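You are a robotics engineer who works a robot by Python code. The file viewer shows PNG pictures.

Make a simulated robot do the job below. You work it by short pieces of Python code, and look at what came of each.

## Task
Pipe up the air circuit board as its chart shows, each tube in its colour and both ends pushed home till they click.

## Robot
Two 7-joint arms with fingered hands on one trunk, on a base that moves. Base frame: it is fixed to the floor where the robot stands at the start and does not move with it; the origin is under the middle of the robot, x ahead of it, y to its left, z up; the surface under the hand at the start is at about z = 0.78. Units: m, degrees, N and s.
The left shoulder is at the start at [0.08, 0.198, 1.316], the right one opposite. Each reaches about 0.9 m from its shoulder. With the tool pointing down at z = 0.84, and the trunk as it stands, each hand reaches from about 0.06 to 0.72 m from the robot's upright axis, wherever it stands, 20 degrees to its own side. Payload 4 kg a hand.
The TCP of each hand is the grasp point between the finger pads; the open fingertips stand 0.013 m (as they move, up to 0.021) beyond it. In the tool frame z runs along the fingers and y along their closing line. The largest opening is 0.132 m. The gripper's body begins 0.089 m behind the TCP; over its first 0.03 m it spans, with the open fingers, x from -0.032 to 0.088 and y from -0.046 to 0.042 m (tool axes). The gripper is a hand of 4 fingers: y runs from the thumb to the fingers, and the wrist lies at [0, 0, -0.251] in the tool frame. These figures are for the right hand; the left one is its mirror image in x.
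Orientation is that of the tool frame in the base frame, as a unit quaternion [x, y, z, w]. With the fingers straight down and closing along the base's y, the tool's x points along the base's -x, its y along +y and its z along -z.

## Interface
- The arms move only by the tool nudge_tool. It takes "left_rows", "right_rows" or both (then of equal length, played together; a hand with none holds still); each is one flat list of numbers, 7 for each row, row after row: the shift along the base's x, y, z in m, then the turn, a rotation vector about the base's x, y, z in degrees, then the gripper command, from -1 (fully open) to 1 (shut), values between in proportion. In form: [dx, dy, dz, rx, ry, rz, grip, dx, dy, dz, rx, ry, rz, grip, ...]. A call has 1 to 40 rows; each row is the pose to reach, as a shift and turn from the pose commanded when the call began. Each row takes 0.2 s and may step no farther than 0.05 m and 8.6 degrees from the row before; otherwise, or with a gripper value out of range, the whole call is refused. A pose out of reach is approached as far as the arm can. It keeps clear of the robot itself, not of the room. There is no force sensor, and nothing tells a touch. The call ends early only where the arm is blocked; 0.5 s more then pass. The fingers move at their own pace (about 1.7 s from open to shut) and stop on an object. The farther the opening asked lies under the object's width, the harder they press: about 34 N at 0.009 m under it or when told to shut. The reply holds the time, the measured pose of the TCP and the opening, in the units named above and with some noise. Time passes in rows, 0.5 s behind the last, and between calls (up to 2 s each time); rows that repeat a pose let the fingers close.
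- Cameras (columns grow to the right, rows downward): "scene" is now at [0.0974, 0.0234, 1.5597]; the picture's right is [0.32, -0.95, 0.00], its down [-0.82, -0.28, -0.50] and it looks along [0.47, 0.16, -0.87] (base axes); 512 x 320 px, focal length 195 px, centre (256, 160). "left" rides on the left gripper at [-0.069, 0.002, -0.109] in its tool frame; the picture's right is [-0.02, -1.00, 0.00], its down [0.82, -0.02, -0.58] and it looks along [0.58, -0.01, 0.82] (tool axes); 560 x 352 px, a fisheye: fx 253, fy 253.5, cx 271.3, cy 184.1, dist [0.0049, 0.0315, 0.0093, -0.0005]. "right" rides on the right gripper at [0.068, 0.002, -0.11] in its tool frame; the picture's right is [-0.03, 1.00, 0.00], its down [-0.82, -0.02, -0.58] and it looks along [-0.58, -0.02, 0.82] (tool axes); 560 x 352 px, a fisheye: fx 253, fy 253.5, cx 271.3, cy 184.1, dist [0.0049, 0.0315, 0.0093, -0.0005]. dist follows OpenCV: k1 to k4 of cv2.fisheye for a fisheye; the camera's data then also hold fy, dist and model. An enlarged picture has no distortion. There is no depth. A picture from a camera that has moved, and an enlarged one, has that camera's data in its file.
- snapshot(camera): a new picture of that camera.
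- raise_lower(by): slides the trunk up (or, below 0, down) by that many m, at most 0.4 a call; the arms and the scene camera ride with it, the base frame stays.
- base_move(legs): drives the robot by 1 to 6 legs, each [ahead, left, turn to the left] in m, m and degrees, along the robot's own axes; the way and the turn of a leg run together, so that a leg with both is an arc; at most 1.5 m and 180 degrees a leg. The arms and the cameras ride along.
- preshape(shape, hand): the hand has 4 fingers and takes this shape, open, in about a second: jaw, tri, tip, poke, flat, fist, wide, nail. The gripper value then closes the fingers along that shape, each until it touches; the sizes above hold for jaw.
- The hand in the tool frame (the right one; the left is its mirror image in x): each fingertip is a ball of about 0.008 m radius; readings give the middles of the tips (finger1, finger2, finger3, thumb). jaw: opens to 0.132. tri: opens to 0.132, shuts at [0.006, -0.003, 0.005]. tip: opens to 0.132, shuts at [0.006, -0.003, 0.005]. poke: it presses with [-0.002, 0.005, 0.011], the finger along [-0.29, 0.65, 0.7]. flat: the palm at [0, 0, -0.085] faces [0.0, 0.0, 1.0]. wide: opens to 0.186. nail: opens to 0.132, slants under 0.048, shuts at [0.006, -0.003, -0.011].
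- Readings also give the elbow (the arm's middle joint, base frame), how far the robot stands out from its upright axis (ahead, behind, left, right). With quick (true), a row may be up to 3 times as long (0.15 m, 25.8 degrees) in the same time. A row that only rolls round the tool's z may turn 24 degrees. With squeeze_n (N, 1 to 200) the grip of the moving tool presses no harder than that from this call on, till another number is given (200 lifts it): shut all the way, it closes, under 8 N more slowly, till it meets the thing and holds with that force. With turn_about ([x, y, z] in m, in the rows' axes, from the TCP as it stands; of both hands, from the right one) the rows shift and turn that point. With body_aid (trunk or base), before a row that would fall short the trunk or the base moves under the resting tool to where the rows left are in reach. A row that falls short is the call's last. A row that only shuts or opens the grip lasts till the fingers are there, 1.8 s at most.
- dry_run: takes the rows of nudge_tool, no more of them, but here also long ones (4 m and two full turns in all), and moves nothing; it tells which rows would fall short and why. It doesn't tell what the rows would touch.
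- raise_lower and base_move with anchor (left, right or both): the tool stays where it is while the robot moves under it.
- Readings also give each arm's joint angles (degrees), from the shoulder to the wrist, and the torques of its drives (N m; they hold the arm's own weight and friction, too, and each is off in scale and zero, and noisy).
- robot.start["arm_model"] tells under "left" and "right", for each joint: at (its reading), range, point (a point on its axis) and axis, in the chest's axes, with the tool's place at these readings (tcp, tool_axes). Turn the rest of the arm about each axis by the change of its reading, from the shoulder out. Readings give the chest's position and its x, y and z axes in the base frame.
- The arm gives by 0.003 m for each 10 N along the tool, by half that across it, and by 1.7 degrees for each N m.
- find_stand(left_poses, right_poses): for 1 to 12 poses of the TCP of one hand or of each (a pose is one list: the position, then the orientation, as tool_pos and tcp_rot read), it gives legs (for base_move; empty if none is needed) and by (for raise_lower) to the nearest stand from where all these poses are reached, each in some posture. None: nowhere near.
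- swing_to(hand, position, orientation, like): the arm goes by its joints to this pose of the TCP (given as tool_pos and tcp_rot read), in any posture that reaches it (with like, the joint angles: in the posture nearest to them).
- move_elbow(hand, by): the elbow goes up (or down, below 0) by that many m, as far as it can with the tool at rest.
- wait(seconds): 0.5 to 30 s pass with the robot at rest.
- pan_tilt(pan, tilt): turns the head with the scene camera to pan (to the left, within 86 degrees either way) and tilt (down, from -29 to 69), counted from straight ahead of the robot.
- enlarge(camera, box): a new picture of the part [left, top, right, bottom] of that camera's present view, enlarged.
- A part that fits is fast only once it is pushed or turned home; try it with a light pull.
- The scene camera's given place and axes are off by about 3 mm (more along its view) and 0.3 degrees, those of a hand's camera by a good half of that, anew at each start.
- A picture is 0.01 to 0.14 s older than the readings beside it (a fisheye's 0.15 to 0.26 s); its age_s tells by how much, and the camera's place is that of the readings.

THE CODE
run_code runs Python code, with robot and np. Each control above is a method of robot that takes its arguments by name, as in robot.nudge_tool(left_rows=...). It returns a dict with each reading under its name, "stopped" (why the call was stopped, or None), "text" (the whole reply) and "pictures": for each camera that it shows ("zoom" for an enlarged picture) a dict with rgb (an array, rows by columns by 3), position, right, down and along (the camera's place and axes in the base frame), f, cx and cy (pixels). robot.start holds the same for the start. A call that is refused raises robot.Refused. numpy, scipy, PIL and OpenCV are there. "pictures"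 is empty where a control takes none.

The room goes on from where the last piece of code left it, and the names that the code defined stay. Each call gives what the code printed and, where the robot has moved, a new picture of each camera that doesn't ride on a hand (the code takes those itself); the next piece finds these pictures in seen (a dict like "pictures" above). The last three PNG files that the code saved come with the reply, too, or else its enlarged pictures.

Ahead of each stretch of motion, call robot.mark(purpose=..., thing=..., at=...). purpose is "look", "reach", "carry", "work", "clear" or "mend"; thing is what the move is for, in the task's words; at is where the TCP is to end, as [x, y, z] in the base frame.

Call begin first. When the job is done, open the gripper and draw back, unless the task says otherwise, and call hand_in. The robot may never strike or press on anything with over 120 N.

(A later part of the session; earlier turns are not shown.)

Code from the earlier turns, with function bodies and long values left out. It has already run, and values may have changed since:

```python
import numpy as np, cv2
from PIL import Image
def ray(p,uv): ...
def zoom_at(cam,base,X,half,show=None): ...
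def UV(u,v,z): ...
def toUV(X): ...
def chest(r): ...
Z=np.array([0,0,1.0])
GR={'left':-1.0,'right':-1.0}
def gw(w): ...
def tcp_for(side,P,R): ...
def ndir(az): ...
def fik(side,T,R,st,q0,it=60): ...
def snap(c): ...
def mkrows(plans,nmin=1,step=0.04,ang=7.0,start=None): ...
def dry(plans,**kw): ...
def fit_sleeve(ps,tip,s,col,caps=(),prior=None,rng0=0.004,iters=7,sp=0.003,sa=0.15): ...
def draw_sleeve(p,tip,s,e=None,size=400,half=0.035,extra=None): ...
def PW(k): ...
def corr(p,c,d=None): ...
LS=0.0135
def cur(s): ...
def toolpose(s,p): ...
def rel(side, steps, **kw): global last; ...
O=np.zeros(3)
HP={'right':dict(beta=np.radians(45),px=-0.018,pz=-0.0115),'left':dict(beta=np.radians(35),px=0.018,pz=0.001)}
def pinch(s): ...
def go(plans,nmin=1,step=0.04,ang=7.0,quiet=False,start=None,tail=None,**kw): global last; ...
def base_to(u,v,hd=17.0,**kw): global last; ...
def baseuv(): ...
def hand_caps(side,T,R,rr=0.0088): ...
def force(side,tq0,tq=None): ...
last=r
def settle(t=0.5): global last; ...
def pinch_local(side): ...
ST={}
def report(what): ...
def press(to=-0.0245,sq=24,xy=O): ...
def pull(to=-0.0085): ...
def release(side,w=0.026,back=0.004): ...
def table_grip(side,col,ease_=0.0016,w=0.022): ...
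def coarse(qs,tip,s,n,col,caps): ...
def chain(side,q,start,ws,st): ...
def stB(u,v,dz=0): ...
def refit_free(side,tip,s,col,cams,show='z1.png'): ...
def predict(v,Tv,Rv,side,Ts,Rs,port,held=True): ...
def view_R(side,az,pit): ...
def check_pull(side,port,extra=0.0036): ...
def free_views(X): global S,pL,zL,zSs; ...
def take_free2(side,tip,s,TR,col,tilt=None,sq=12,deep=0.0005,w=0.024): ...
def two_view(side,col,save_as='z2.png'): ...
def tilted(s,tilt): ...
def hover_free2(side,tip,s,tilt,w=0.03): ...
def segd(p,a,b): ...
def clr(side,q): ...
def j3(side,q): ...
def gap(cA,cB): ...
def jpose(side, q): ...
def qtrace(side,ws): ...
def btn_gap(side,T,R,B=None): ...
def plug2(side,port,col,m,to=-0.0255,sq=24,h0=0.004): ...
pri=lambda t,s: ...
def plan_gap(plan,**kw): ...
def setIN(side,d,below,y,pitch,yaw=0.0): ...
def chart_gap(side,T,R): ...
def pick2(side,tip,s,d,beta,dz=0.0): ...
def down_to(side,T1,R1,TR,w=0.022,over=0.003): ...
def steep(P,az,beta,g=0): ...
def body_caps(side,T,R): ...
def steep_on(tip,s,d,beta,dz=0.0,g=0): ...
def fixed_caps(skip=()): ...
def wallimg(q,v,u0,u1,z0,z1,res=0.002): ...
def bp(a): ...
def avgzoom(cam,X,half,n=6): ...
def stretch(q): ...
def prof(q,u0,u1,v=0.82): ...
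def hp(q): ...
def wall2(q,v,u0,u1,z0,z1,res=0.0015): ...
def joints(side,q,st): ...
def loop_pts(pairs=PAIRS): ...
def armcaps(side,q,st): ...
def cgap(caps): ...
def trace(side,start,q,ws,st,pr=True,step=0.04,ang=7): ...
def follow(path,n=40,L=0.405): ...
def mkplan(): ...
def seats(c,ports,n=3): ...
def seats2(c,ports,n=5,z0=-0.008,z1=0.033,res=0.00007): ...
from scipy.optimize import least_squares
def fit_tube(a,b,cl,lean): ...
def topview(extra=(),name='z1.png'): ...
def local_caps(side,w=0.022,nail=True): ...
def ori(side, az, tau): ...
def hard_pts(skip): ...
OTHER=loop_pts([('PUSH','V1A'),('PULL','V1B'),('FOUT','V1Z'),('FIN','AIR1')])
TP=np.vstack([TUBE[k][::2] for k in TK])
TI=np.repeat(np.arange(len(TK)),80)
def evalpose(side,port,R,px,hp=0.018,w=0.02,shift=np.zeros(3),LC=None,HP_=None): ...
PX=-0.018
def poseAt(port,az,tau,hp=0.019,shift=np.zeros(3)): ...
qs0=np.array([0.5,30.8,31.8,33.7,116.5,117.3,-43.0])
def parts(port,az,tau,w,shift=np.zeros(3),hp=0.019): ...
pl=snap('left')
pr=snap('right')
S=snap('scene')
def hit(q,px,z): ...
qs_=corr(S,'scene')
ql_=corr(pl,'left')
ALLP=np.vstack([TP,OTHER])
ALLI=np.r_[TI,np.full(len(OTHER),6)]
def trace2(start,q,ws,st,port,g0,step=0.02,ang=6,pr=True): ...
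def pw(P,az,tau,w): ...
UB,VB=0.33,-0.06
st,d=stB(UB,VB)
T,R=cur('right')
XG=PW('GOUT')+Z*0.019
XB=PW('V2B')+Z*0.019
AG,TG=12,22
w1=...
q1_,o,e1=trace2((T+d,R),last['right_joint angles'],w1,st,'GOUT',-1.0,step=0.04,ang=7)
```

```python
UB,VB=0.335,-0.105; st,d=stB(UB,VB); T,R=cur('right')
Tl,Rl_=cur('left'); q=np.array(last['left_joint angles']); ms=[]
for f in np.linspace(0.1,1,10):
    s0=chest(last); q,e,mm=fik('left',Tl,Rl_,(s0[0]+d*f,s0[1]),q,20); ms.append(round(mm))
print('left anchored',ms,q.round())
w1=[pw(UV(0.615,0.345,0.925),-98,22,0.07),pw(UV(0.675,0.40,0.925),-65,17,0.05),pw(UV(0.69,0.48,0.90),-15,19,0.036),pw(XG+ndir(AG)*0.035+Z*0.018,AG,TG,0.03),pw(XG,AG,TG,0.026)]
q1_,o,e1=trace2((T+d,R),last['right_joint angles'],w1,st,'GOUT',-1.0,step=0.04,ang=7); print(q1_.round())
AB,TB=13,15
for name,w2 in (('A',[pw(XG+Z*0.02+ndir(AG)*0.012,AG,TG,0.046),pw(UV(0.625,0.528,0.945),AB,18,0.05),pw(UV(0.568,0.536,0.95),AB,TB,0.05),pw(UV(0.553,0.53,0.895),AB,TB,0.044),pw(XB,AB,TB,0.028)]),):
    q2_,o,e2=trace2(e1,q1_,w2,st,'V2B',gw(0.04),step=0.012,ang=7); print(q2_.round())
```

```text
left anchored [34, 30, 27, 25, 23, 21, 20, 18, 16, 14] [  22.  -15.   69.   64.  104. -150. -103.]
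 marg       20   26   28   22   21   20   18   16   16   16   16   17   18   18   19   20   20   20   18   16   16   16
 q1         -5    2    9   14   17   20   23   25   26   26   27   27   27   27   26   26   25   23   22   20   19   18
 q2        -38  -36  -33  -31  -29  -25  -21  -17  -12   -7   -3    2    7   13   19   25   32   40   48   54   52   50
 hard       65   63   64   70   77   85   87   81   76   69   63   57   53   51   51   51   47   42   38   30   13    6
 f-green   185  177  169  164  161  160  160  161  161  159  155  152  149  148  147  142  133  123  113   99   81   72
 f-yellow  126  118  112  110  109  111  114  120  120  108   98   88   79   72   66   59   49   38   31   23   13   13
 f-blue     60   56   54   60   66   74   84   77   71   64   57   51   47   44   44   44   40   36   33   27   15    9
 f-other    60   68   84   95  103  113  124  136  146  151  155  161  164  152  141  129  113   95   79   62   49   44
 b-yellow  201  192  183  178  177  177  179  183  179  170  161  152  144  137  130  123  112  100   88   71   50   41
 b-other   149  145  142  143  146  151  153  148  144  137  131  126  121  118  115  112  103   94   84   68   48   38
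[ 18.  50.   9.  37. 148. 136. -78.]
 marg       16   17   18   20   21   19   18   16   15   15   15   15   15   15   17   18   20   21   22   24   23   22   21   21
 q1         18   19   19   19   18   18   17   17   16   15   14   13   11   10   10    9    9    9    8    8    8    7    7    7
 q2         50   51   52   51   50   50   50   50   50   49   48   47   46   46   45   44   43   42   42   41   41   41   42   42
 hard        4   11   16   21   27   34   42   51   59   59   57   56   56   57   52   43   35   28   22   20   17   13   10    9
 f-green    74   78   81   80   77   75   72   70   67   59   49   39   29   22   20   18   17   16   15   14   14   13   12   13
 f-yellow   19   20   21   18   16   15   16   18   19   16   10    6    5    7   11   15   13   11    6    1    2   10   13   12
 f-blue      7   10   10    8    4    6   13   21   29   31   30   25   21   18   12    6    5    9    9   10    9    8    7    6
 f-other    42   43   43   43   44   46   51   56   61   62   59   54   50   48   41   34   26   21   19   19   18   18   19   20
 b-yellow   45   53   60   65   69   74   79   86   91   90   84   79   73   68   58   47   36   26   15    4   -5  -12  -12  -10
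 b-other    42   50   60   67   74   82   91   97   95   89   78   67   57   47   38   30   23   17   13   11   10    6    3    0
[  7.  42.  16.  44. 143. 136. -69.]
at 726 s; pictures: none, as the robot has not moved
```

```python
AG,TG=15,22
robot.mark(purpose='mend',thing='yellow tube end in GRIP OUT, not fully home',at=list(pw(XG,AG,TG,0.026)[0].round(3)))
base_to(0.335,-0.098,anchor='left'); print(baseuv(),last['text'][:300])
w1=[pw(UV(0.605,0.358,0.935),-100,18,0.07),pw(UV(0.672,0.405,0.93),-65,15,0.05),pw(UV(0.69,0.48,0.90),-15,19,0.036),pw(XG+ndir(AG)*0.022+Z*0.018,AG,TG,0.03)]
q1_,o,e1=trace2(cur('right'),last['right_joint angles'],w1,chest(last),'GOUT',-1.0,step=0.04,ang=7); print(q1_.round()); dry({'right':w1})
```

```text
t 733.1 stopped stopped in leg 1: the robot was blocked (the scanner: something stands in the base's way); the commanded pose is now the measured one base [0.0045, -0.3023, 17.8] chest z 1.2376
  left uv [0.1391 0.3965 0.9161] w 0.1322 q [16.3, -21.9, 69.9, 71.6, 99.4, -145.3, -101.2]
  right uv [0.5152 0.3097 0.8981] w 0.132 q [-8.4, -35.8, 33.3, 132.6, 122.1, 119.7, 71.3]
[ 0.28810611 -0.09165374] t: 733.1
left_tool_pos: [0.4201, -0.0061, 0.9161]
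left_tcp_rot: [0.843, -0.428, 0.291, 0.149]
left_grip_width: 0.1322
left_shape: jaw
left_fingertips: [[-0.0175, 0.0744, 0.0053], [0.018, 0.0736, 0.0067], [0.0172, -0.0734, 0.0062], [-0.0176, -0.0743, 0.0059]]
left_joint angles: [16.3, -21.9, 69.9, 71
 marg       20   27   24   17   15   14   13   13   13   13   15   16   17   18   19   19   20   20   21   19   17   15
 q1         -4    5   13   19   22   25   27   29   31   32   32   32   32   32   32   31   30   29   27   26   25   24
 q2        -38  -36  -33  -31  -28  -24  -20  -15  -10   -6   -2    3    8   14   19   26   32   38   45   53   60   64
 hard       57   58   58   65   71   79   88   82   77   72   65   59   55   52   51   51   49   42   35   31   30   30
 f-green   186  172  160  153  150  150  150  153  156  156  153  150  148  147  146  145  138  125  113  102   95   92
 f-yellow  128  113  102   97   97  100  104  111  117  111  101   91   82   74   68   63   54   41   29   21   20   20
 f-blue     70   53   46   49   56   64   74   77   72   66   59   53   48   45   44   44   41   35   29   25   25   25
 f-other    47   45   59   73   85   96  109  122  136  144  149  155  162  157  146  136  122  104   86   69   58   54
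 b-yellow  193  180  170  166  166  168  171  175  180  172  164  155  147  140  133  128  118  105   91   79   71   68
 b-other   137  130  127  132  138  144  149  149  146  140  134  128  124  120  117  114  108   98   86   75   68   66
[ 24.  64.  -1.  27. 149. 132. -86.]
22 rows: every row is in reach
at 733 s; pictures: scene
```

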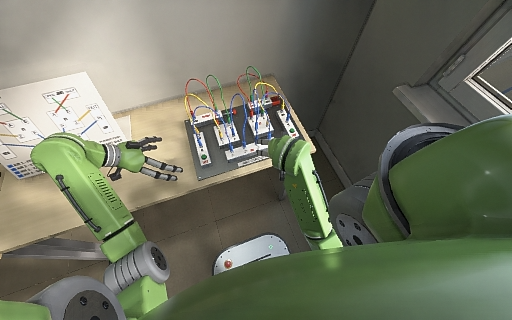

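```python
AG,TG=14,16; AB,TB=13,15
w1=[pw(UV(0.585,0.352,0.935),-104,16,0.07),pw(UV(0.668,0.40,0.93),-68,13,0.05),pw(UV(0.688,0.48,0.90),-15,15,0.036),pw(XG+ndir(AG)*0.02+Z*0.018,AG,TG,0.03)]
q1_,o,e1=trace2(cur('right'),last['right_joint angles'],w1+[pw(XG,AG,TG,0.026),pw(XG-Z*0.008,AG,TG,0.012)],chest(last),'GOUT',-1.0,step=0.04,ang=7); print(q1_.round()); dry({'right':w1+[pw(XG,AG,TG,0.026),pw(XG-Z*0.01,AG,TG,0.026)]})
w2=[pw(UV(0.625,0.528,0.945),AB,18,0.05),pw(UV(0.568,0.536,0.95),AB,TB,0.05),pw(UV(0.553,0.53,0.895),AB,TB,0.044),pw(XB,AB,TB,0.028)]
q2_,o,e2=trace2(e1,q1_,w2,chest(last),'V2B',gw(0.04),step=0.012,ang=7,pr=False); print(q2_.round(),o[:,0].min())
print(LS,HP)
```

```text
marg       20   28   22   14   12   11   11   10   11   12   13   15   16   18   19   20   21   21   22   24   23   22   21
 q1         -5    2    9   15   19   22   25   27   29   30   30   30   30   30   30   30   29   28   26   24   23   21   21
 q2        -38  -36  -36  -33  -30  -26  -22  -17  -12   -8   -4    1    5   11   16   22   28   33   38   44   48   48   47
 hard       57   58   58   62   65   71   81   85   79   73   66   60   54   51   49   49   48   42   34   28   21   10    5
 f-green   187  175  163  155  151  149  149  152  155  155  153  150  147  145  145  144  139  127  114  102   88   76   71
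 f-yellow  129  116  105   98   96   97  101  107  115  114  103   93   83   75   68   63   56   43   30   20   15   13   12
 f-blue     71   56   47   47   49   56   66   80   74   68   61   54   48   44   42   42   41   35   28   22   18   12    9
 f-other    47   45   54   64   73   85  100  115  130  139  144  150  156  159  148  137  125  108   89   71   55   44   43
 b-yellow  193  181  169  163  161  162  165  170  176  173  163  154  146  138  131  125  117  104   89   74   56   38   30
 b-other   137  129  123  123  127  135  143  149  146  140  134  127  122  117  114  111  106   96   83   71   54   36   27
[ 21.  47.  11.  39. 143. 135. -84.]
23 rows: every row is in reach
[ 12.  39.  20.  42. 141. 138. -75.] 13.190718897888502
0.0135 {'right': {'beta': np.float64(0.6981317007977318), 'px': -0.018, 'pz': -0.0115, 'py': 0.0004}, 'left': {'beta': np.float64(0.6632251157578453), 'px': 0.018, 'pz': 0.005, 'py': 0.0017}}
at 733 s; pictures: scene
```

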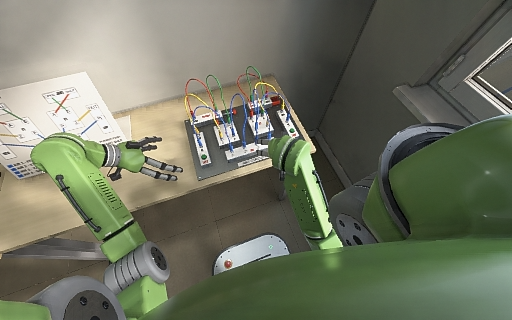

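```python
w1=[pw(UV(0.555,0.36,0.965),-112,16,0.08),pw(UV(0.625,0.40,0.975),-92,10,0.06),pw(UV(0.685,0.44,0.945),-50,11,0.045),pw(UV(0.688,0.495,0.90),-8,15,0.036),pw(XG+ndir(AG)*0.02+Z*0.018,AG,TG,0.03)]
q1_,o,e1=trace2(cur('right'),last['right_joint angles'],w1,chest(last),'GOUT',-1.0,step=0.04,ang=7)
safe=not np.any((o[:,1]>8)&(o[:,2]<-33)) and o[:,3:].min()>12 and o[:,0].min()>5
print(safe)
if safe and dry({'right':w1}):
    go({'right':w1}); settle()
    p=snap('right'); Image.fromarray(p['rgb']).resize((1120,704),Image.BICUBIC).save('z1.png')
    p=snap('left'); z=zoom_at('left',p,XG+Z*0.02,40); Image.fromarray(np.clip((z['rgb']/255.)**0.7*255,0,255).astype(np.uint8)[::-1,::-1]).save('z2.png')
```

```text
marg       21   27   14    6    6    5    5    8    8    8    8   10   12   14   17   18   20   21   22   23   24   23   23
 q1         -6   -1    4    8   13   17   20   23   24   26   27   29   29   30   29   29   29   29   28   26   24   23   23
 q2        -38  -36  -36  -34  -30  -25  -19  -15  -11   -6   -2    2    6   11   15   20   25   31   36   41   46   50   52
 hard       58   64   75   83   89   96  105  101   93   87   82   79   75   69   63   58   56   55   51   41   32   28   27
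 f-green   186  173  161  150  141  135  134  135  137  140  144  149  152  150  147  144  143  141  133  119  104   94   90
 f-yellow  128  114  102   93   88   90   95   99  103  109  111  107  102   92   82   73   65   59   50   36   23   19   19
 f-blue     73   63   59   60   62   67   75   79   84   77   72   69   65   59   53   48   45   45   42   34   25   22   21
 f-other    47   48   42   41   50   66   83   94  105  117  130  144  155  161  161  148  136  124  110   90   71   58   53
 b-yellow  193  182  170  163  160  162  166  169  172  175  175  172  167  158  148  139  130  122  112   95   77   64   59
 b-other   137  127  118  115  116  124  132  139  145  153  153  150  145  138  131  124  118  112  104   90   74   63   59
False
at 733 s; pictures: none, as the robot has not moved
```

```python
rng=np.random.default_rng(0); best=[]
for i in range(40):
    a=[pw(UV(rng.uniform(0.54,0.58),rng.uniform(0.345,0.375),rng.uniform(0.92,0.96)),rng.uniform(-112,-95),rng.uniform(20,32),0.08),
       pw(UV(rng.uniform(0.61,0.66),rng.uniform(0.385,0.42),rng.uniform(0.925,0.96)),rng.uniform(-95,-65),rng.uniform(15,26),0.06),
       pw(UV(0.688,0.48,0.905),-18,16,0.036),pw(XG+ndir(AG)*0.02+Z*0.018,AG,TG,0.03)]
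    q,o,e=trace2(cur('right'),last['right_joint angles'],a,chest(last),'GOUT',-1.0,step=0.04,ang=7,pr=False)
    k=o[:,1]>7; best.append((min(o[:,0].min(),o[:,3:].min()-8,(o[k,2].min()+34)*4),i,a))
best.sort(key=lambda x:-x[0]); print([round(b[0],1) for b in best[:6]]); w1=best[0][2]
q1_,o,e1=trace2(cur('right'),last['right_joint angles'],w1,chest(last),'GOUT',-1.0,step=0.04,ang=7); dry({'right':w1})
```

```text
[np.float64(10.3), np.float64(10.3), np.float64(10.3), np.float64(10.3), np.float64(10.3), np.float64(10.3)]
 marg       21   28   33   30   26   23   19   16   13   12   13   14   15   17   18   20   21   21   23   24   23   23
 q1         -6    1    7   13   18   23   27   30   32   32   32   32   32   31   31   30   29   27   26   24   23   23
 q2        -37  -33  -28  -25  -23  -21  -19  -15  -11   -7   -2    2    7   13   19   25   30   35   40   45   50   52
 hard       53   51   47   50   58   69   84   94   92   84   74   65   58   53   51   50   46   39   32   27   27   27
 f-green   180  153  134  130  131  133  138  144  148  146  143  141  140  140  141  141  134  122  110  100   93   90
 f-yellow  122   94   76   74   77   83   92  103  111  108   97   87   79   71   66   61   51   38   26   19   18   19
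 f-blue     66   42   30   33   40   49   62   77   85   76   66   56   49   43   41   42   37   31   25   21   21   21
 f-other    41   32   27   36   49   64   81   98  113  122  130  139  149  153  143  133  118  101   84   68   57   53
 b-yellow  188  164  150  149  154  160  169  179  186  184  172  161  151  142  134  126  115  100   86   72   63   59
 b-other   131  111  102  107  118  130  143  156  163  155  146  137  130  124  118  113  105   93   81   69   62   59
22 rows: every row is in reach
at 733 s; pictures: scene
```

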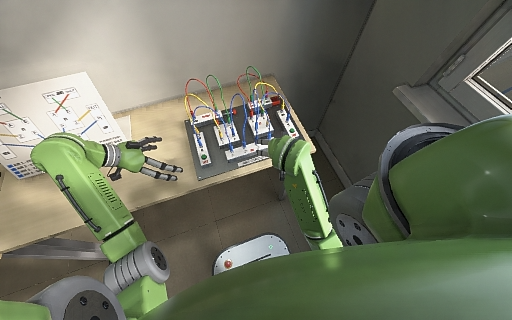

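```python
go({'right':w1}); settle()
p=snap('right'); Image.fromarray(p['rgb']).resize((1120,704),Image.BICUBIC).save('z1.png')
p=snap('left'); z=zoom_at('left',p,XG+Z*0.02,40); Image.fromarray(np.clip((z['rgb']/255.)**0.7*255,0,255).astype(np.uint8)[::-1,::-1]).save('z2.png')
print(toUV(pinch('right')-XG).round(4),last['right_fingertips'])
```

```text
t 737.9 stopped None base [0.0045, -0.3024, 17.8] chest z 1.2362
  right uv [0.6603 0.5232 0.8552] w 0.0304 q [22.8, 48.2, 26.7, 18.5, 146.1, 129.5, -82.5]
[0.0206 0.0056 0.0167] [[0.018, 0.0245, -0.0112], [-0.018, 0.0225, -0.0112], [-0.0178, -0.0223, -0.0098], [0.0179, -0.0234, -0.0112]]
at 738 s; pictures: scene, z1.png, z2.png
```

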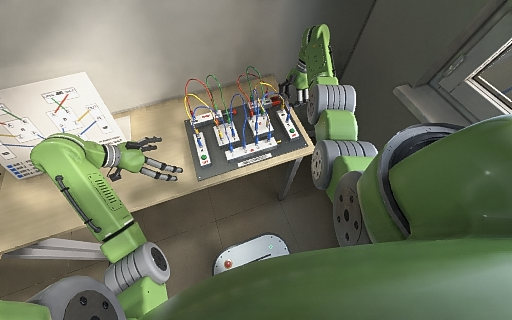

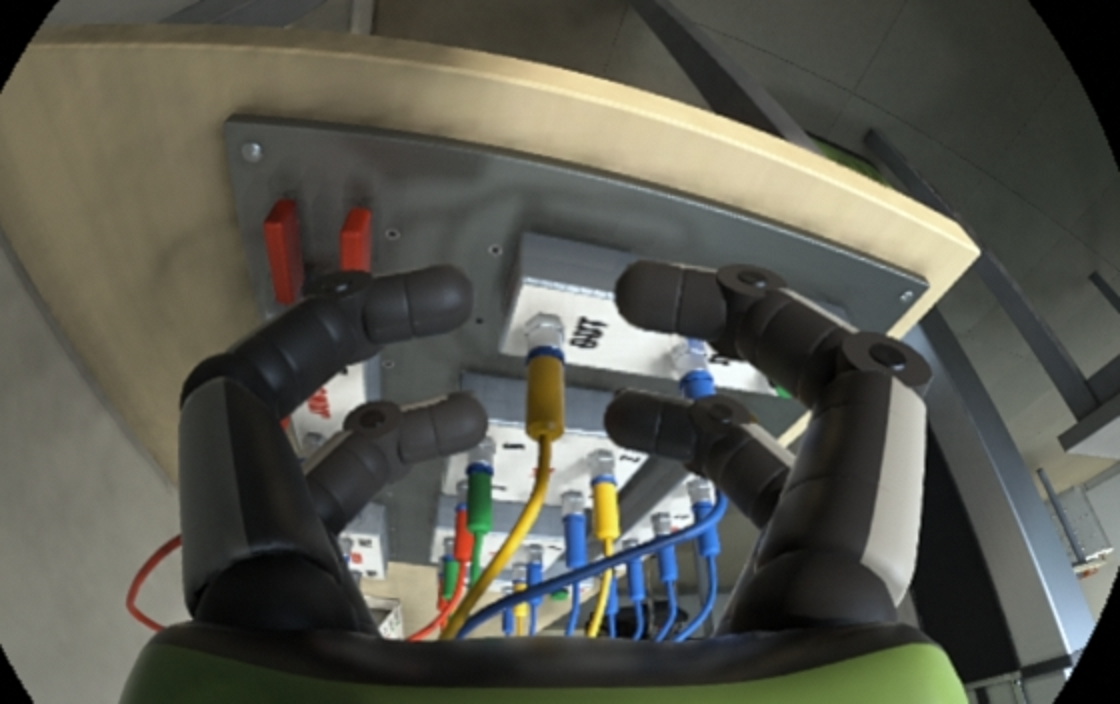

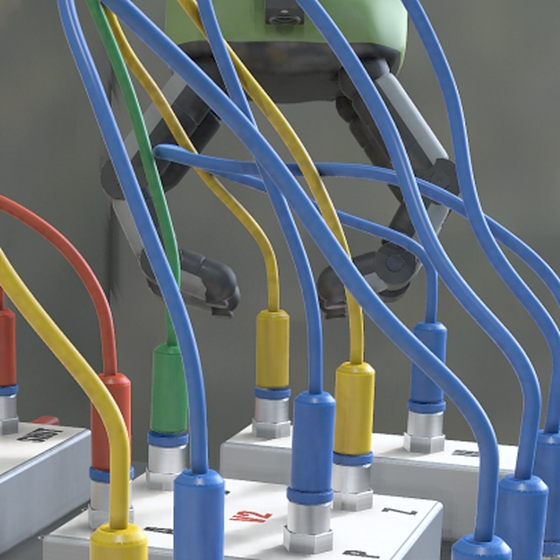

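```python
PCOL=dict(GOUT='yellow',V2Z='yellow',V2B='green',OPEN='green',V2A='red',SHUT='red',GIN='blue',V2P='blue')
PGAP=dict(GOUT=0.0008,V2B=0.0012)
def plugfit(cam,ports,name='z1.png',sh0=np.zeros(3)):
    p=snap(cam); T,R=toolpose(cam,p); out={}; ims=[]
    for port in ports:
        X=PW(port)+sh0; z0=X[2]-LS+PGAP.get(port,0.0); tip=np.r_[X[:2],z0]; dist=np.linalg.norm(X+Z*0.012-p['position'])
        q=corr(zoom_at(cam,p,X+Z*0.012,float(np.clip(253*0.03/dist,24,70))),cam)
        caps=hand_caps(cam,T,R)+[(X-Z*0.0068,0.0066),(X-Z*0.013,0.0066)]
        pri=lambda t,s: np.concatenate([np.repeat([(t[2]-z0)/0.0001],20),np.repeat(s[:2]/0.02,6),(t-tip)[:2]/0.01])
        t,s,info=fit_sleeve([q],tip,-Z,PCOL[port],caps=caps,rng0=0.0035,prior=pri)
        base=t-s*LS; k3=int((info['obs'][0][1][:,3]==3).sum()); out[port]=(base,s,q)
        print(port,'base - port mm',(toUV(base-PW(port))*1000).round(2),'tilt',np.degrees(toUV(-s)[:2]).round(1),info['n'],'bottom pts',k3,round(info['med'],2),info['bias'])
        ims.append(draw_sleeve(q,t,s,info['obs'][0][3],420,0.036)[::-1,::-1])
    Image.fromarray(np.clip((np.hstack(ims)/255.)**0.75*255,0,255).astype(np.uint8)).save(name)
    return out,(T,R),p
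F_,TR,p=plugfit('right',['GOUT','V2Z','V2B'])
print('cam-reading',(toUV(TR[0]-cur('right')[0])*1000).round(1))
```

```text
GOUT base - port mm [ 0.36 -0.6   0.8 ] tilt [-0.3  0.9] [36] bottom pts 8 0.14 [-0.62]
V2Z base - port mm [-1.03 -1.08  0.  ] tilt [-0.1  0.3] [36] bottom pts 8 0.11 [0.08]
V2B base - port mm [-0.87 -1.05  1.2 ] tilt [-0.2 -1.3] [36] bottom pts 8 0.21 [-0.59]
cam-reading [-0.1 -1.3  1.9]
at 738 s; pictures: z1.png
```

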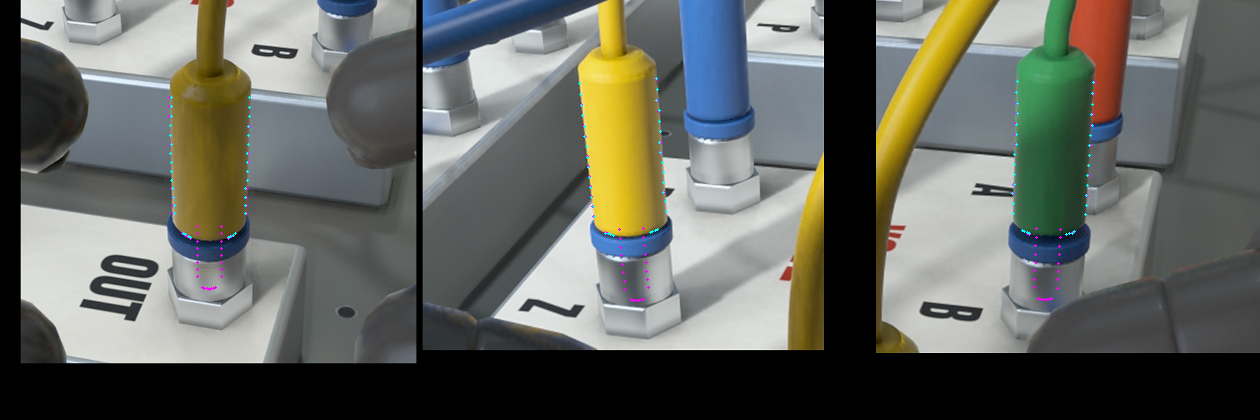

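```python
for i in range(4):
    p=snap('right'); print(toUV(p['position']).round(4),np.round(p['along'],4))
def solve_shift(F_,zsig=0.0012):
    # shift of the board (as the camera frame sees it) that puts the known sleeve bases on the measured rays
    def f(x):
        r=[]
        for k,(b,s,q) in F_.items():
            d=b-q['position']; d/=np.linalg.norm(d); e=PW(k)+Z*PGAP.get(k,0.0)+x*0.001-q['position']; r+=list((e-(e@d)*d)/0.0003)
        return np.array(r+[x[2]*0.001/zsig])
    o=least_squares(f,np.zeros(3)); print('shift',toUV(o.x).round(2),'res mm',(np.linalg.norm(o.fun[:-1].reshape(-1,3),axis=1)*0.3).round(2)); return o.x*0.001
F_,TR,p=plugfit('right',['GOUT','V2Z','V2B','GIN','V2P','V2A'])
sh=solve_shift({k:F_[k] for k in ('GOUT','V2Z','V2B')}); sh2=solve_shift(F_)
```

```text
[0.7548 0.5434 0.9418] [-0.4098  0.6641 -0.6253]
[0.7548 0.5434 0.9418] [-0.4098  0.6641 -0.6253]
[0.7548 0.5434 0.9418] [-0.4098  0.6641 -0.6253]
[0.7548 0.5434 0.9418] [-0.4098  0.6641 -0.6253]
GOUT base - port mm [ 0.37 -0.6   0.8 ] tilt [-0.2  0.9] [36] bottom pts 8 0.17 [-0.75]
V2Z base - port mm [-1.   -1.06 -0.  ] tilt [-0.1  0.2] [36] bottom pts 8 0.08 [-0.04]
V2B base - port mm [-0.91 -1.04  1.19] tilt [-0.2 -1.5] [36] bottom pts 8 0.13 [-0.48]
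GIN base - port mm [4.22 1.95 0.  ] tilt [-0.2  0.1] [17] bottom pts 8 0.02 [0.06]
V2P base - port mm [ 8.93  1.98 -0.  ] tilt [ 0.1 -0.5] [36] bottom pts 8 0.13 [-1.87]
V2A base - port mm [-0.74 -0.03 -0.  ] tilt [-0.   0.5] [21] bottom pts 4 0.08 [-3.94]
shift [ 0.68 -0.63  0.63] res mm [0.32 0.23 0.31]
shift [ 0.89 -0.31 -0.52] res mm [0.78 1.33 1.41 1.9  2.63 1.15]
at 738 s; pictures: none, as the robot has not moved
```

```python
def onto(port,base,s,TR,az,tau,w,hp=0.017,fwd=0.0008,lag=(0.35,0.7,0.92,1.0)):
    T,R=TR; R1=ori('right',az,tau); P1=base-s*hp+ndir(az)*fwd; T1=tcp_for('right',P1,R1)
    sh=T1-T; rv=np.degrees((R1*R.inv()).as_rotvec())
    ST['tq0']=last['right_joint torques']; rel('right',[(sh*a,rv*min(1,a*1.4),gw(w)) for a in lag]); settle(); print('moved',(toUV(sh)*1000).round(1),'force',force('right',ST['tq0']),last['stopped'])
def inpinch(port,F_,TR,sh):
    b,s,q=F_[port]; d=b-q['position']; d/=np.linalg.norm(d); b2=b+d*(sh[2]/d[2]); T,R=TR; P=T+R.apply(pinch_local('right')); hp=(P-b2)@(-s); e=b2-s*hp-P
    xh=R.apply([1,0,0]); xh[2]=0; xh/=np.linalg.norm(xh); print('pinch %.1f mm up the sleeve; axis %.1f mm beyond the pinch, %.1f mm along y'%(hp*1000,-e@xh*1000,e@R.apply([0,1,0])*1000)); return b2,s,e
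b2,s_,e=inpinch('GOUT',F_,TR,sh)
onto('GOUT',b2,s_,TR,AG,TG,0.024)
F_,TR,p=plugfit('right',['GOUT','V2Z','V2B']); sh=solve_shift(F_); b2,s_,e=inpinch('GOUT',F_,TR,sh)
p=snap('left'); z=zoom_at('left',p,XG,22); Image.fromarray(np.clip((z['rgb']/255.)**0.7*255,0,255).astype(np.uint8)[::-1,::-1]).resize((840,840),Image.BICUBIC).save('z2.png'); print(last['right_joint angles'])
```

```text
pinch 36.1 mm up the sleeve; axis 20.0 mm beyond the pinch, -0.7 mm along y
moved [-18.7  -4.2 -19.1] force [ 0.  -0.  -0.3] None
GOUT base - port mm [ 1.81 -0.47  0.79] tilt [-0.3  1.5] [31] bottom pts 8 0.15 [-1.3]
V2Z base - port mm [ 2.1   0.05 -0.  ] tilt [-0.2  0.4] [36] bottom pts 8 0.05 [-1.04]
V2B base - port mm [ 2.5  -1.03  1.2 ] tilt [-0.2 -1.3] [36] bottom pts 8 0.16 [-1.89]
shift [ 0.35 -0.88 -0.95] res mm [0.2  0.27 0.3 ]
pinch 18.2 mm up the sleeve; axis 0.4 mm beyond the pinch, -0.0 mm along y
[21.5, 42.4, 29.6, 21.8, 147.1, 129.1, -81.0]
at 741 s; pictures: scene, z1.png, z2.png
```

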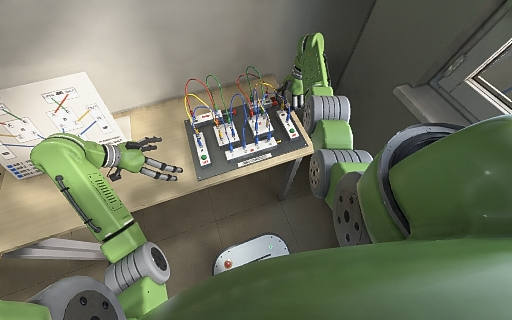

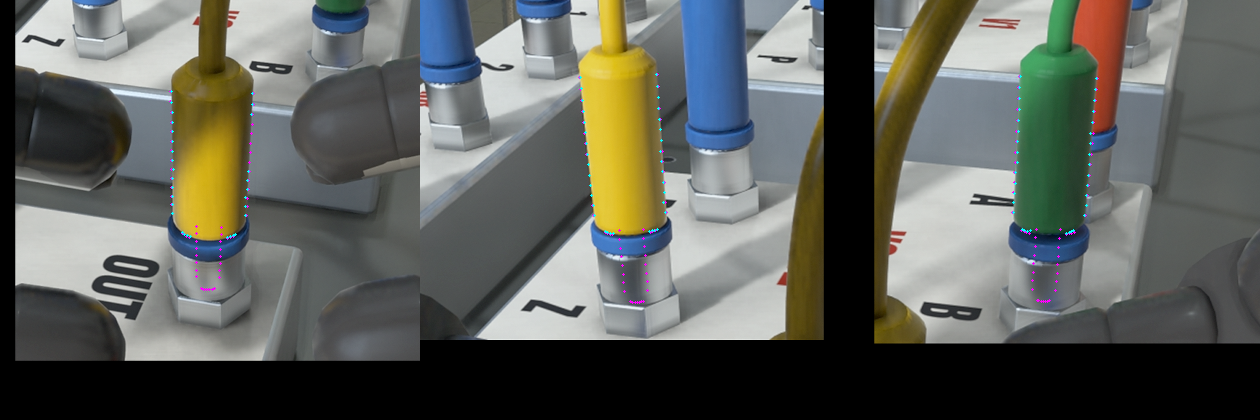

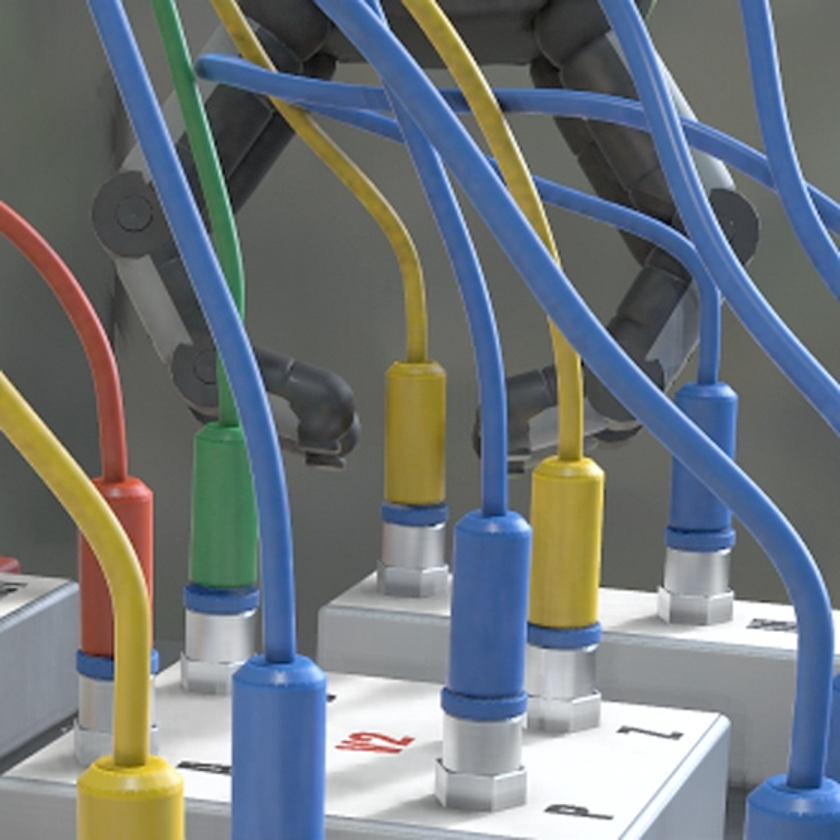

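```python
def gapshot(port,name='z2.png',cams=('left','right')):
    ims=[seats2(c,[port],n=3) for c in cams]; return np.hstack(ims)
before=gapshot('GOUT')
robot.mark(purpose='work',thing='press the yellow tube end home in GRIP OUT',at=list((cur('right')[0]-Z*0.002).round(3)))
ST.update(tq0=last['right_joint torques'],T0=cur('right')[0].copy(),h0=-LS+0.0008,cmd=-LS+0.0008,side='right',port='GOUT')
rel('right',[(O,1.0)],squeeze_n=12); report('shut')
ft=last['right_fingertips']; wd=ft[1][1]-ft[2][1]; print(wd)
if wd>0.0195:
    press(ST['cmd']-0.0045,26); settle(); h,F=report('settled')
Image.fromarray(np.hstack([before,gapshot('GOUT')])).save('z2.png')
```

```text
shut tip -13.0 mm (commanded -12.7) drift [-0.1  0. ] force [0.1 1.3 0.2] tips [0.0037, 0.0105, -0.0119, -0.0073] None
0.022400000000000003
pressed tip -12.5 mm (commanded -17.2) drift [ 0.5 -0.7] force [ 0.5  4.5 -5.7] tips [0.003, 0.0112, -0.0115, -0.0059] None
settled tip -12.5 mm (commanded -17.2) drift [ 0.5 -0.7] force [ 0.4  4.  -5.3] tips [0.003, 0.0112, -0.0115, -0.0059] None
at 744 s; pictures: scene, z2.png
```

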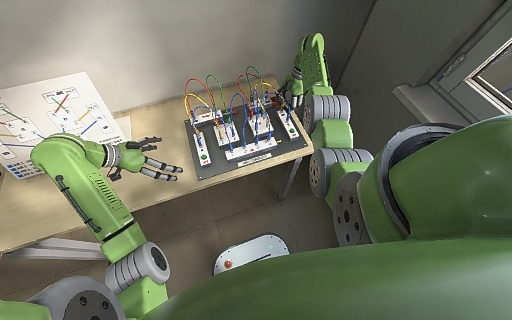

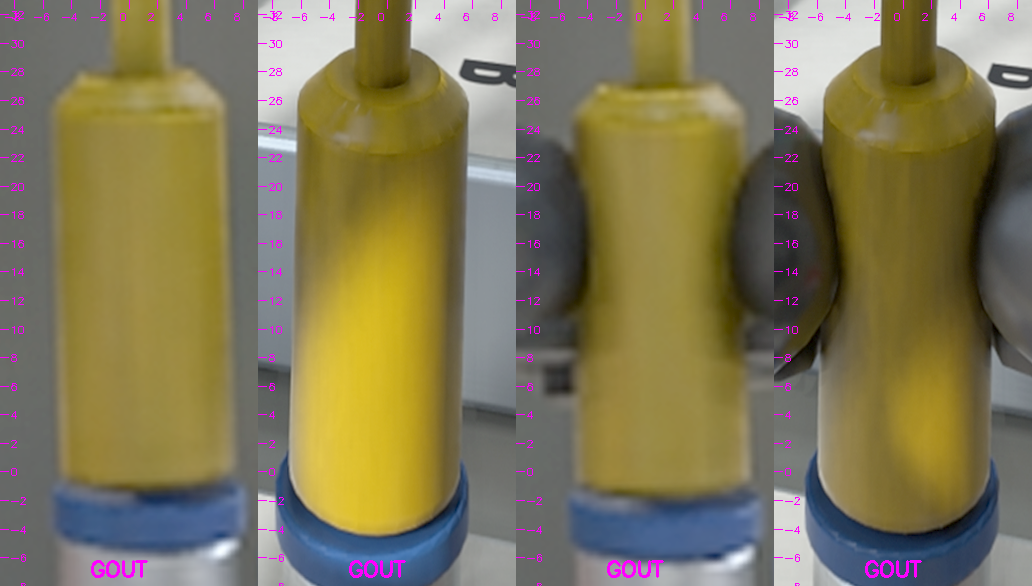

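```python
press(ST['cmd']-0.006,26); settle(); h,F=report('settled')
if F[2]>-13:
    press(ST['cmd']-0.003,26); settle(); h,F=report('settled')
pressed=gapshot('GOUT'); Image.fromarray(np.hstack([before,pressed])).save('z2.png')
```

```text
pressed tip -14.4 mm (commanded -23.2) drift [-0.9 -1.1] force [  0.4   3.7 -13.6] tips [0.003, 0.0123, -0.0115, -0.0059] None
settled tip -14.4 mm (commanded -23.2) drift [-0.9 -1.1] force [  0.3   4.4 -13.8] tips [0.003, 0.0123, -0.0115, -0.0059] None
at 745 s; pictures: scene, z2.png
```

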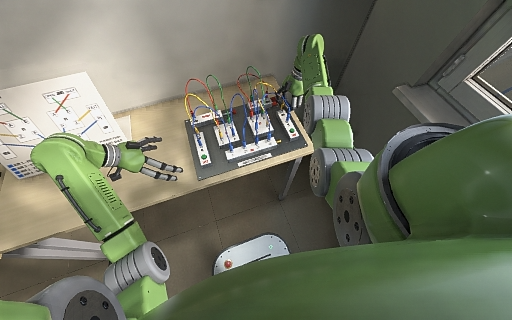

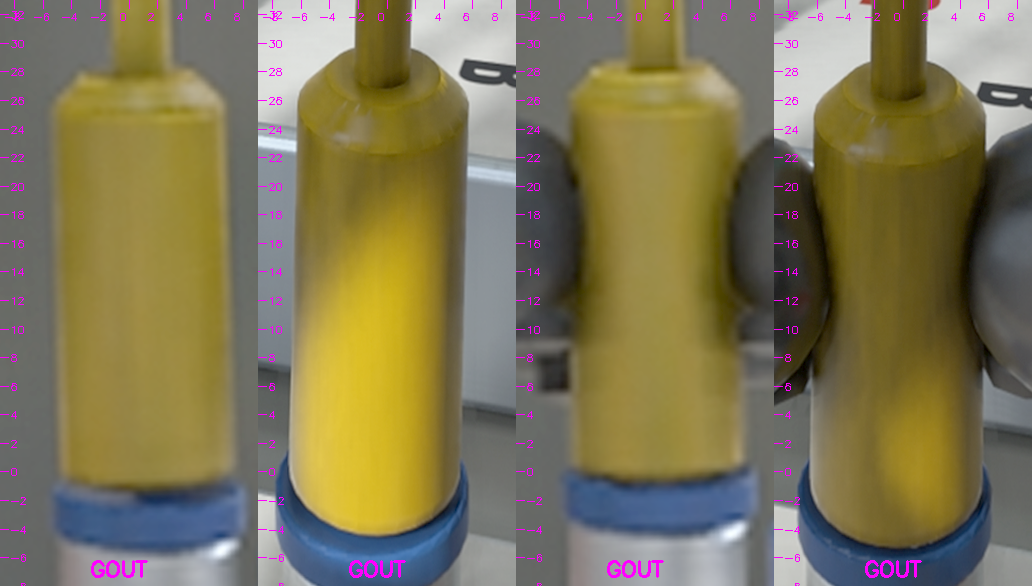

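```python
press(ST['cmd']-0.0025,26); settle(); h,F=report('settled')
robot.mark(purpose='work',thing='light pull on the tube end in GRIP OUT',at=list((cur('right')[0]+Z*0.001).round(3)))
pull(-LS+0.0008+0.0015); settle(); h,F=report('held')
pulled=gapshot('GOUT'); Image.fromarray(np.hstack([before,pressed,pulled])).save('z2.png')
```

```text
pressed tip -14.7 mm (commanded -25.7) drift [-0.9 -0.9] force [ -0.1   3.4 -15.7] tips [0.003, 0.0123, -0.0115, -0.0059] None
settled tip -14.7 mm (commanded -25.7) drift [-1.  -0.9] force [ -0.3   5.5 -16.5] tips [0.003, 0.0123, -0.0115, -0.0059] None
pulled tip -12.8 mm (commanded -11.2) drift [-0.  -1.3] force [-0.6  2.6  6. ] tips [0.003, 0.0109, -0.0108, -0.0059] None
held tip -12.7 mm (commanded -11.2) drift [ 0.  -1.2] force [-0.7  2.9  7. ] tips [0.003, 0.0109, -0.0108, -0.0059] None
at 747 s; pictures: scene, z2.png
```

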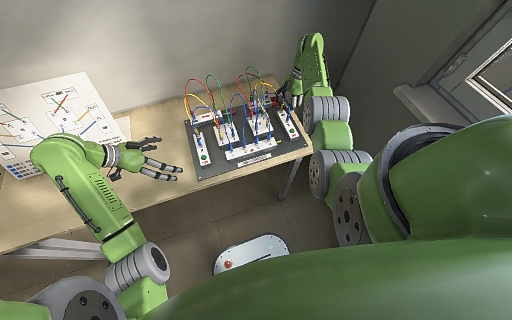

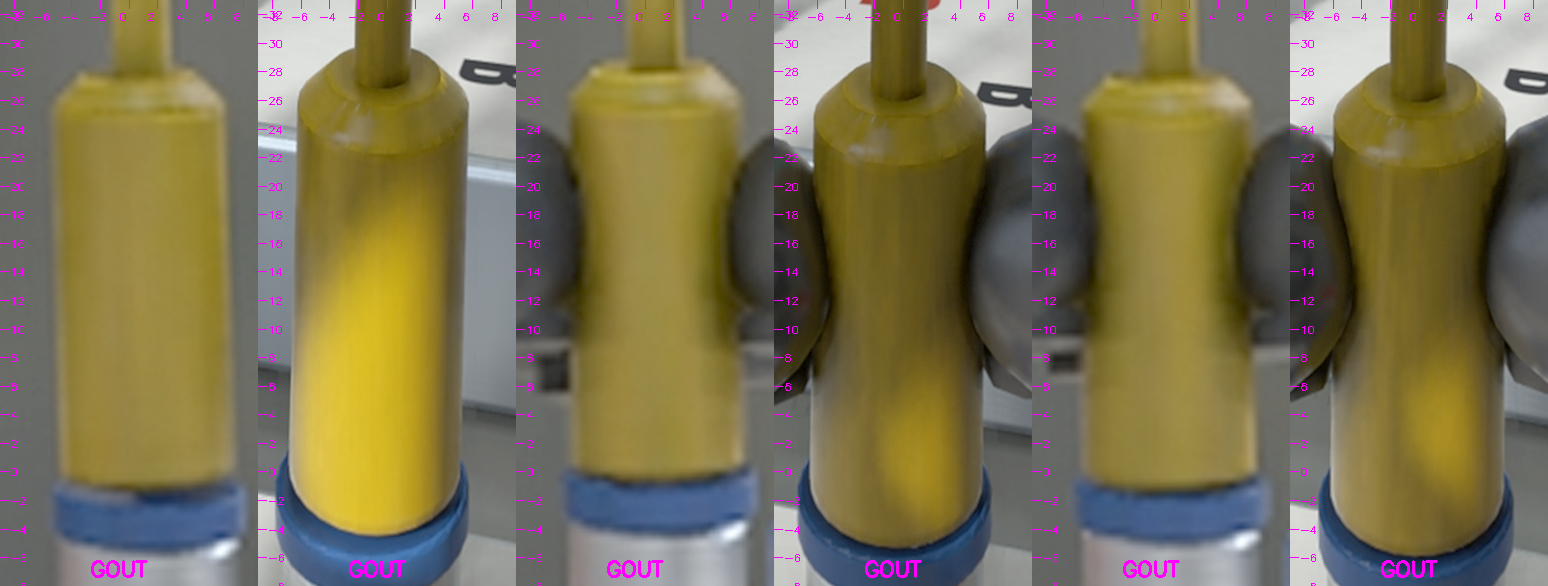

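```python
def mk2():
    P=pinch('right')
    return [pw(P+Z*0.02+ndir(AG)*0.012,AG,TG,0.04),pw(UV(0.632,0.522,0.915),AB,17,0.05),pw(UV(0.61,0.53,0.948),AB,16,0.052),pw(UV(0.57,0.536,0.945),AB,TB,0.052)]
w2=mk2(); w3=[pw(UV(0.558,0.532,0.905),AB,TB,0.048),pw(XB+ndir(AB)*0.008+Z*0.02,AB,TB,0.036)]
q2_,o,e2=trace2(cur('right'),last['right_joint angles'],w2+w3,chest(last),'V2B',gw(0.028),step=0.012,ang=7)
assert o[:,0].min()>5 and o[2:,3].min()>3 and dry({'right':w2},step=0.02)
robot.mark(purpose='clear',thing='yellow tube end in GRIP OUT',at=list(w2[1][0].round(3)))
release('right',0.028,0.002)
robot.mark(purpose='mend',thing='green tube end in V2 B, not fully home',at=list(pw(XB,AB,TB,0.026)[0].round(3)))
go({'right':mk2()},step=0.02); settle()
p=snap('right'); Image.fromarray(p['rgb']).resize((1120,704),Image.BICUBIC).save('z1.png')
p=snap('left'); z=zoom_at('left',p,XB+Z*0.06,48); Image.fromarray(np.clip((z['rgb']/255.)**0.7*255,0,255).astype(np.uint8)[::-1,::-1]).resize((840,840),Image.BICUBIC).save('z2.png')
```

```text
marg       22   23   24   22   21   19   17   16   14   13   13   13   13   14   16   18   20   21   22   23   23
 q1         21   22   22   22   22   22   21   20   20   19   18   17   15   15   14   14   14   13   13   13   13
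 q2         44   46   47   47   47   47   47   47   47   47   46   45   44   43   42   40   40   39   38   38   38
 hard        8   12   18   22   26   34   41   49   54   57   56   54   53   49   41   32   25   20   19   19   17
 f-green    74   79   82   81   79   76   72   66   60   53   44   35   27   23   21   19   18   17   16   15   14
 f-yellow   14   15   18   17   15   15   15   14   13   12    8    6    8   13   15   12   11    6    1    1    3
 f-blue     11   13   14   11    7    7   12   18   25   30   28   22   17   11    4    4    7    7    8    8    8
 f-other    43   46   46   45   45   47   49   52   56   60   56   50   45   39   31   24   18   17   18   17   17
 b-yellow   37   45   54   59   65   71   76   79   83   85   81   74   67   58   47   36   25   14    3   -3   -5
 b-other    36   45   54   63   71   80   88   89   85   81   72   61   50   40   32   24   19   15   12   11   11
10 rows: every row is in reach
t 751.0 stopped None base [0.0045, -0.3024, 17.8] chest z 1.2373
  right uv [0.5835 0.5402 0.9313] w 0.0516 q [15.0, 43.5, 42.4, 17.6, 137.5, 143.2, -81.6]
at 752 s; pictures: scene, z1.png, z2.png
```

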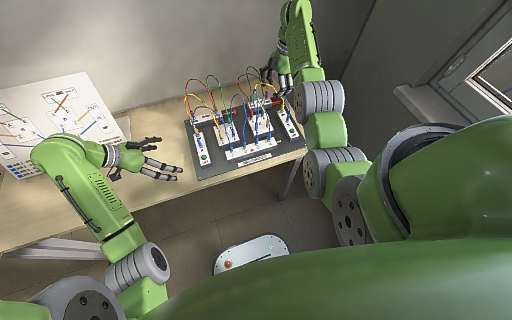

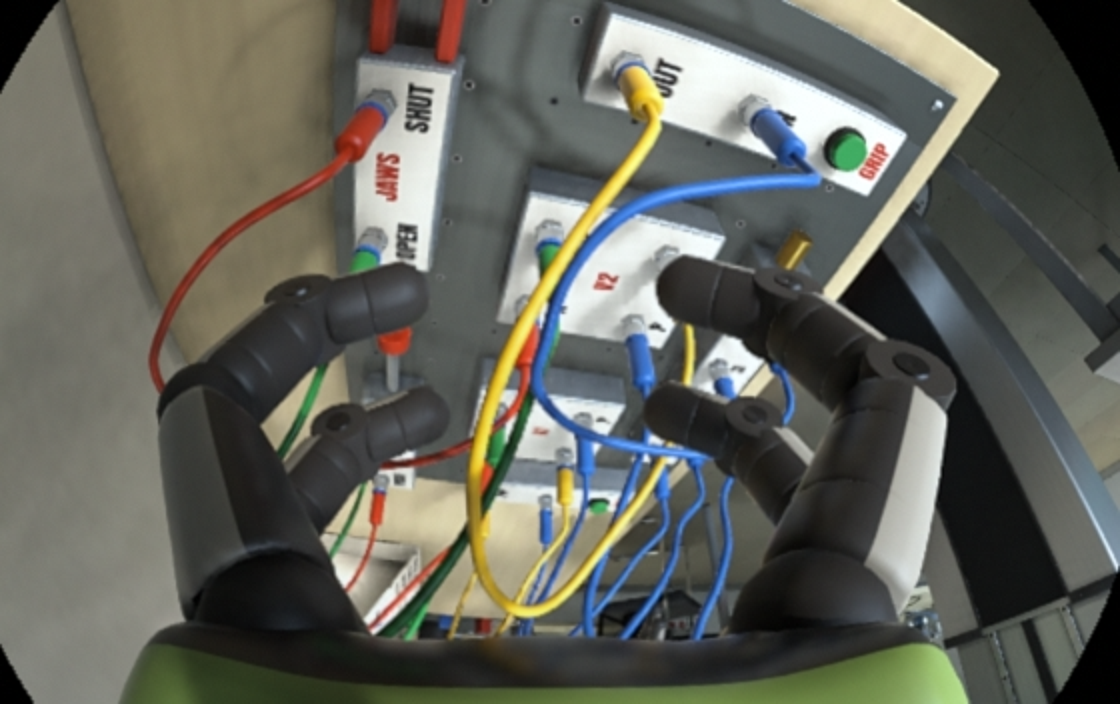

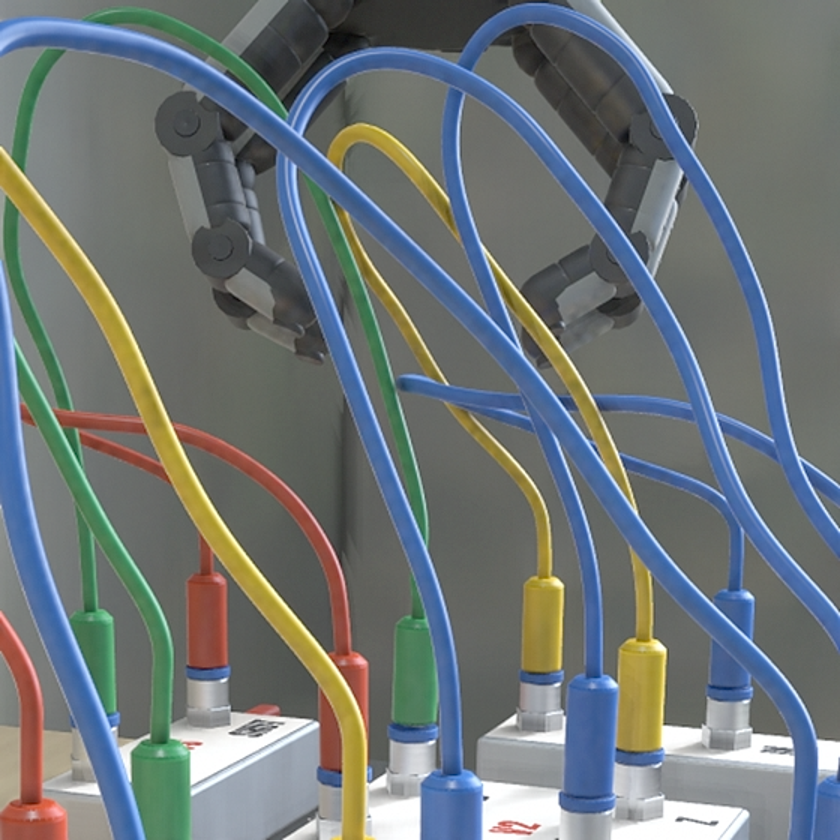

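```python
w3=[pw(UV(0.56,0.531,0.908),AB,TB,0.05),pw(XB+ndir(AB)*0.008+Z*0.018,AB,TB,0.036)]
ST['tq0']=last['right_joint torques']; assert dry({'right':w3},step=0.015)
go({'right':w3},step=0.015); settle()
F_,TR,p=plugfit('right',['V2B','V2Z','V2A'],name='z3.png')
Image.fromarray(p['rgb']).resize((1120,704),Image.BICUBIC).save('z1.png')
p=snap('left'); z=zoom_at('left',p,XB+Z*0.05,44); Image.fromarray(np.clip((z['rgb']/255.)**0.7*255,0,255).astype(np.uint8)[::-1,::-1]).resize((840,840),Image.BICUBIC).save('z2.png')
```

```text
7 rows: every row is in reach
t 753.4 stopped None base [0.0046, -0.3024, 17.8] chest z 1.2373
  right uv [0.561  0.5316 0.8558] w 0.0356 q [13.1, 35.2, 37.6, 26.9, 143.9, 134.3, -73.8]
V2B base - port mm [ 0.14 -1.02  1.2 ] tilt [-0.  -1.3] [36] bottom pts 8 0.12 [-0.83]
V2Z base - port mm [ 0.4  -0.53 -0.  ] tilt [-0.1  0.1] [3] bottom pts 0 0.0 [-0.]
V2A base - port mm [ 0.09 -0.78 -0.  ] tilt [-0.3  1.1] [33] bottom pts 8 0.17 [-0.86]
at 754 s; pictures: scene, z3.png, z1.png, z2.png
```

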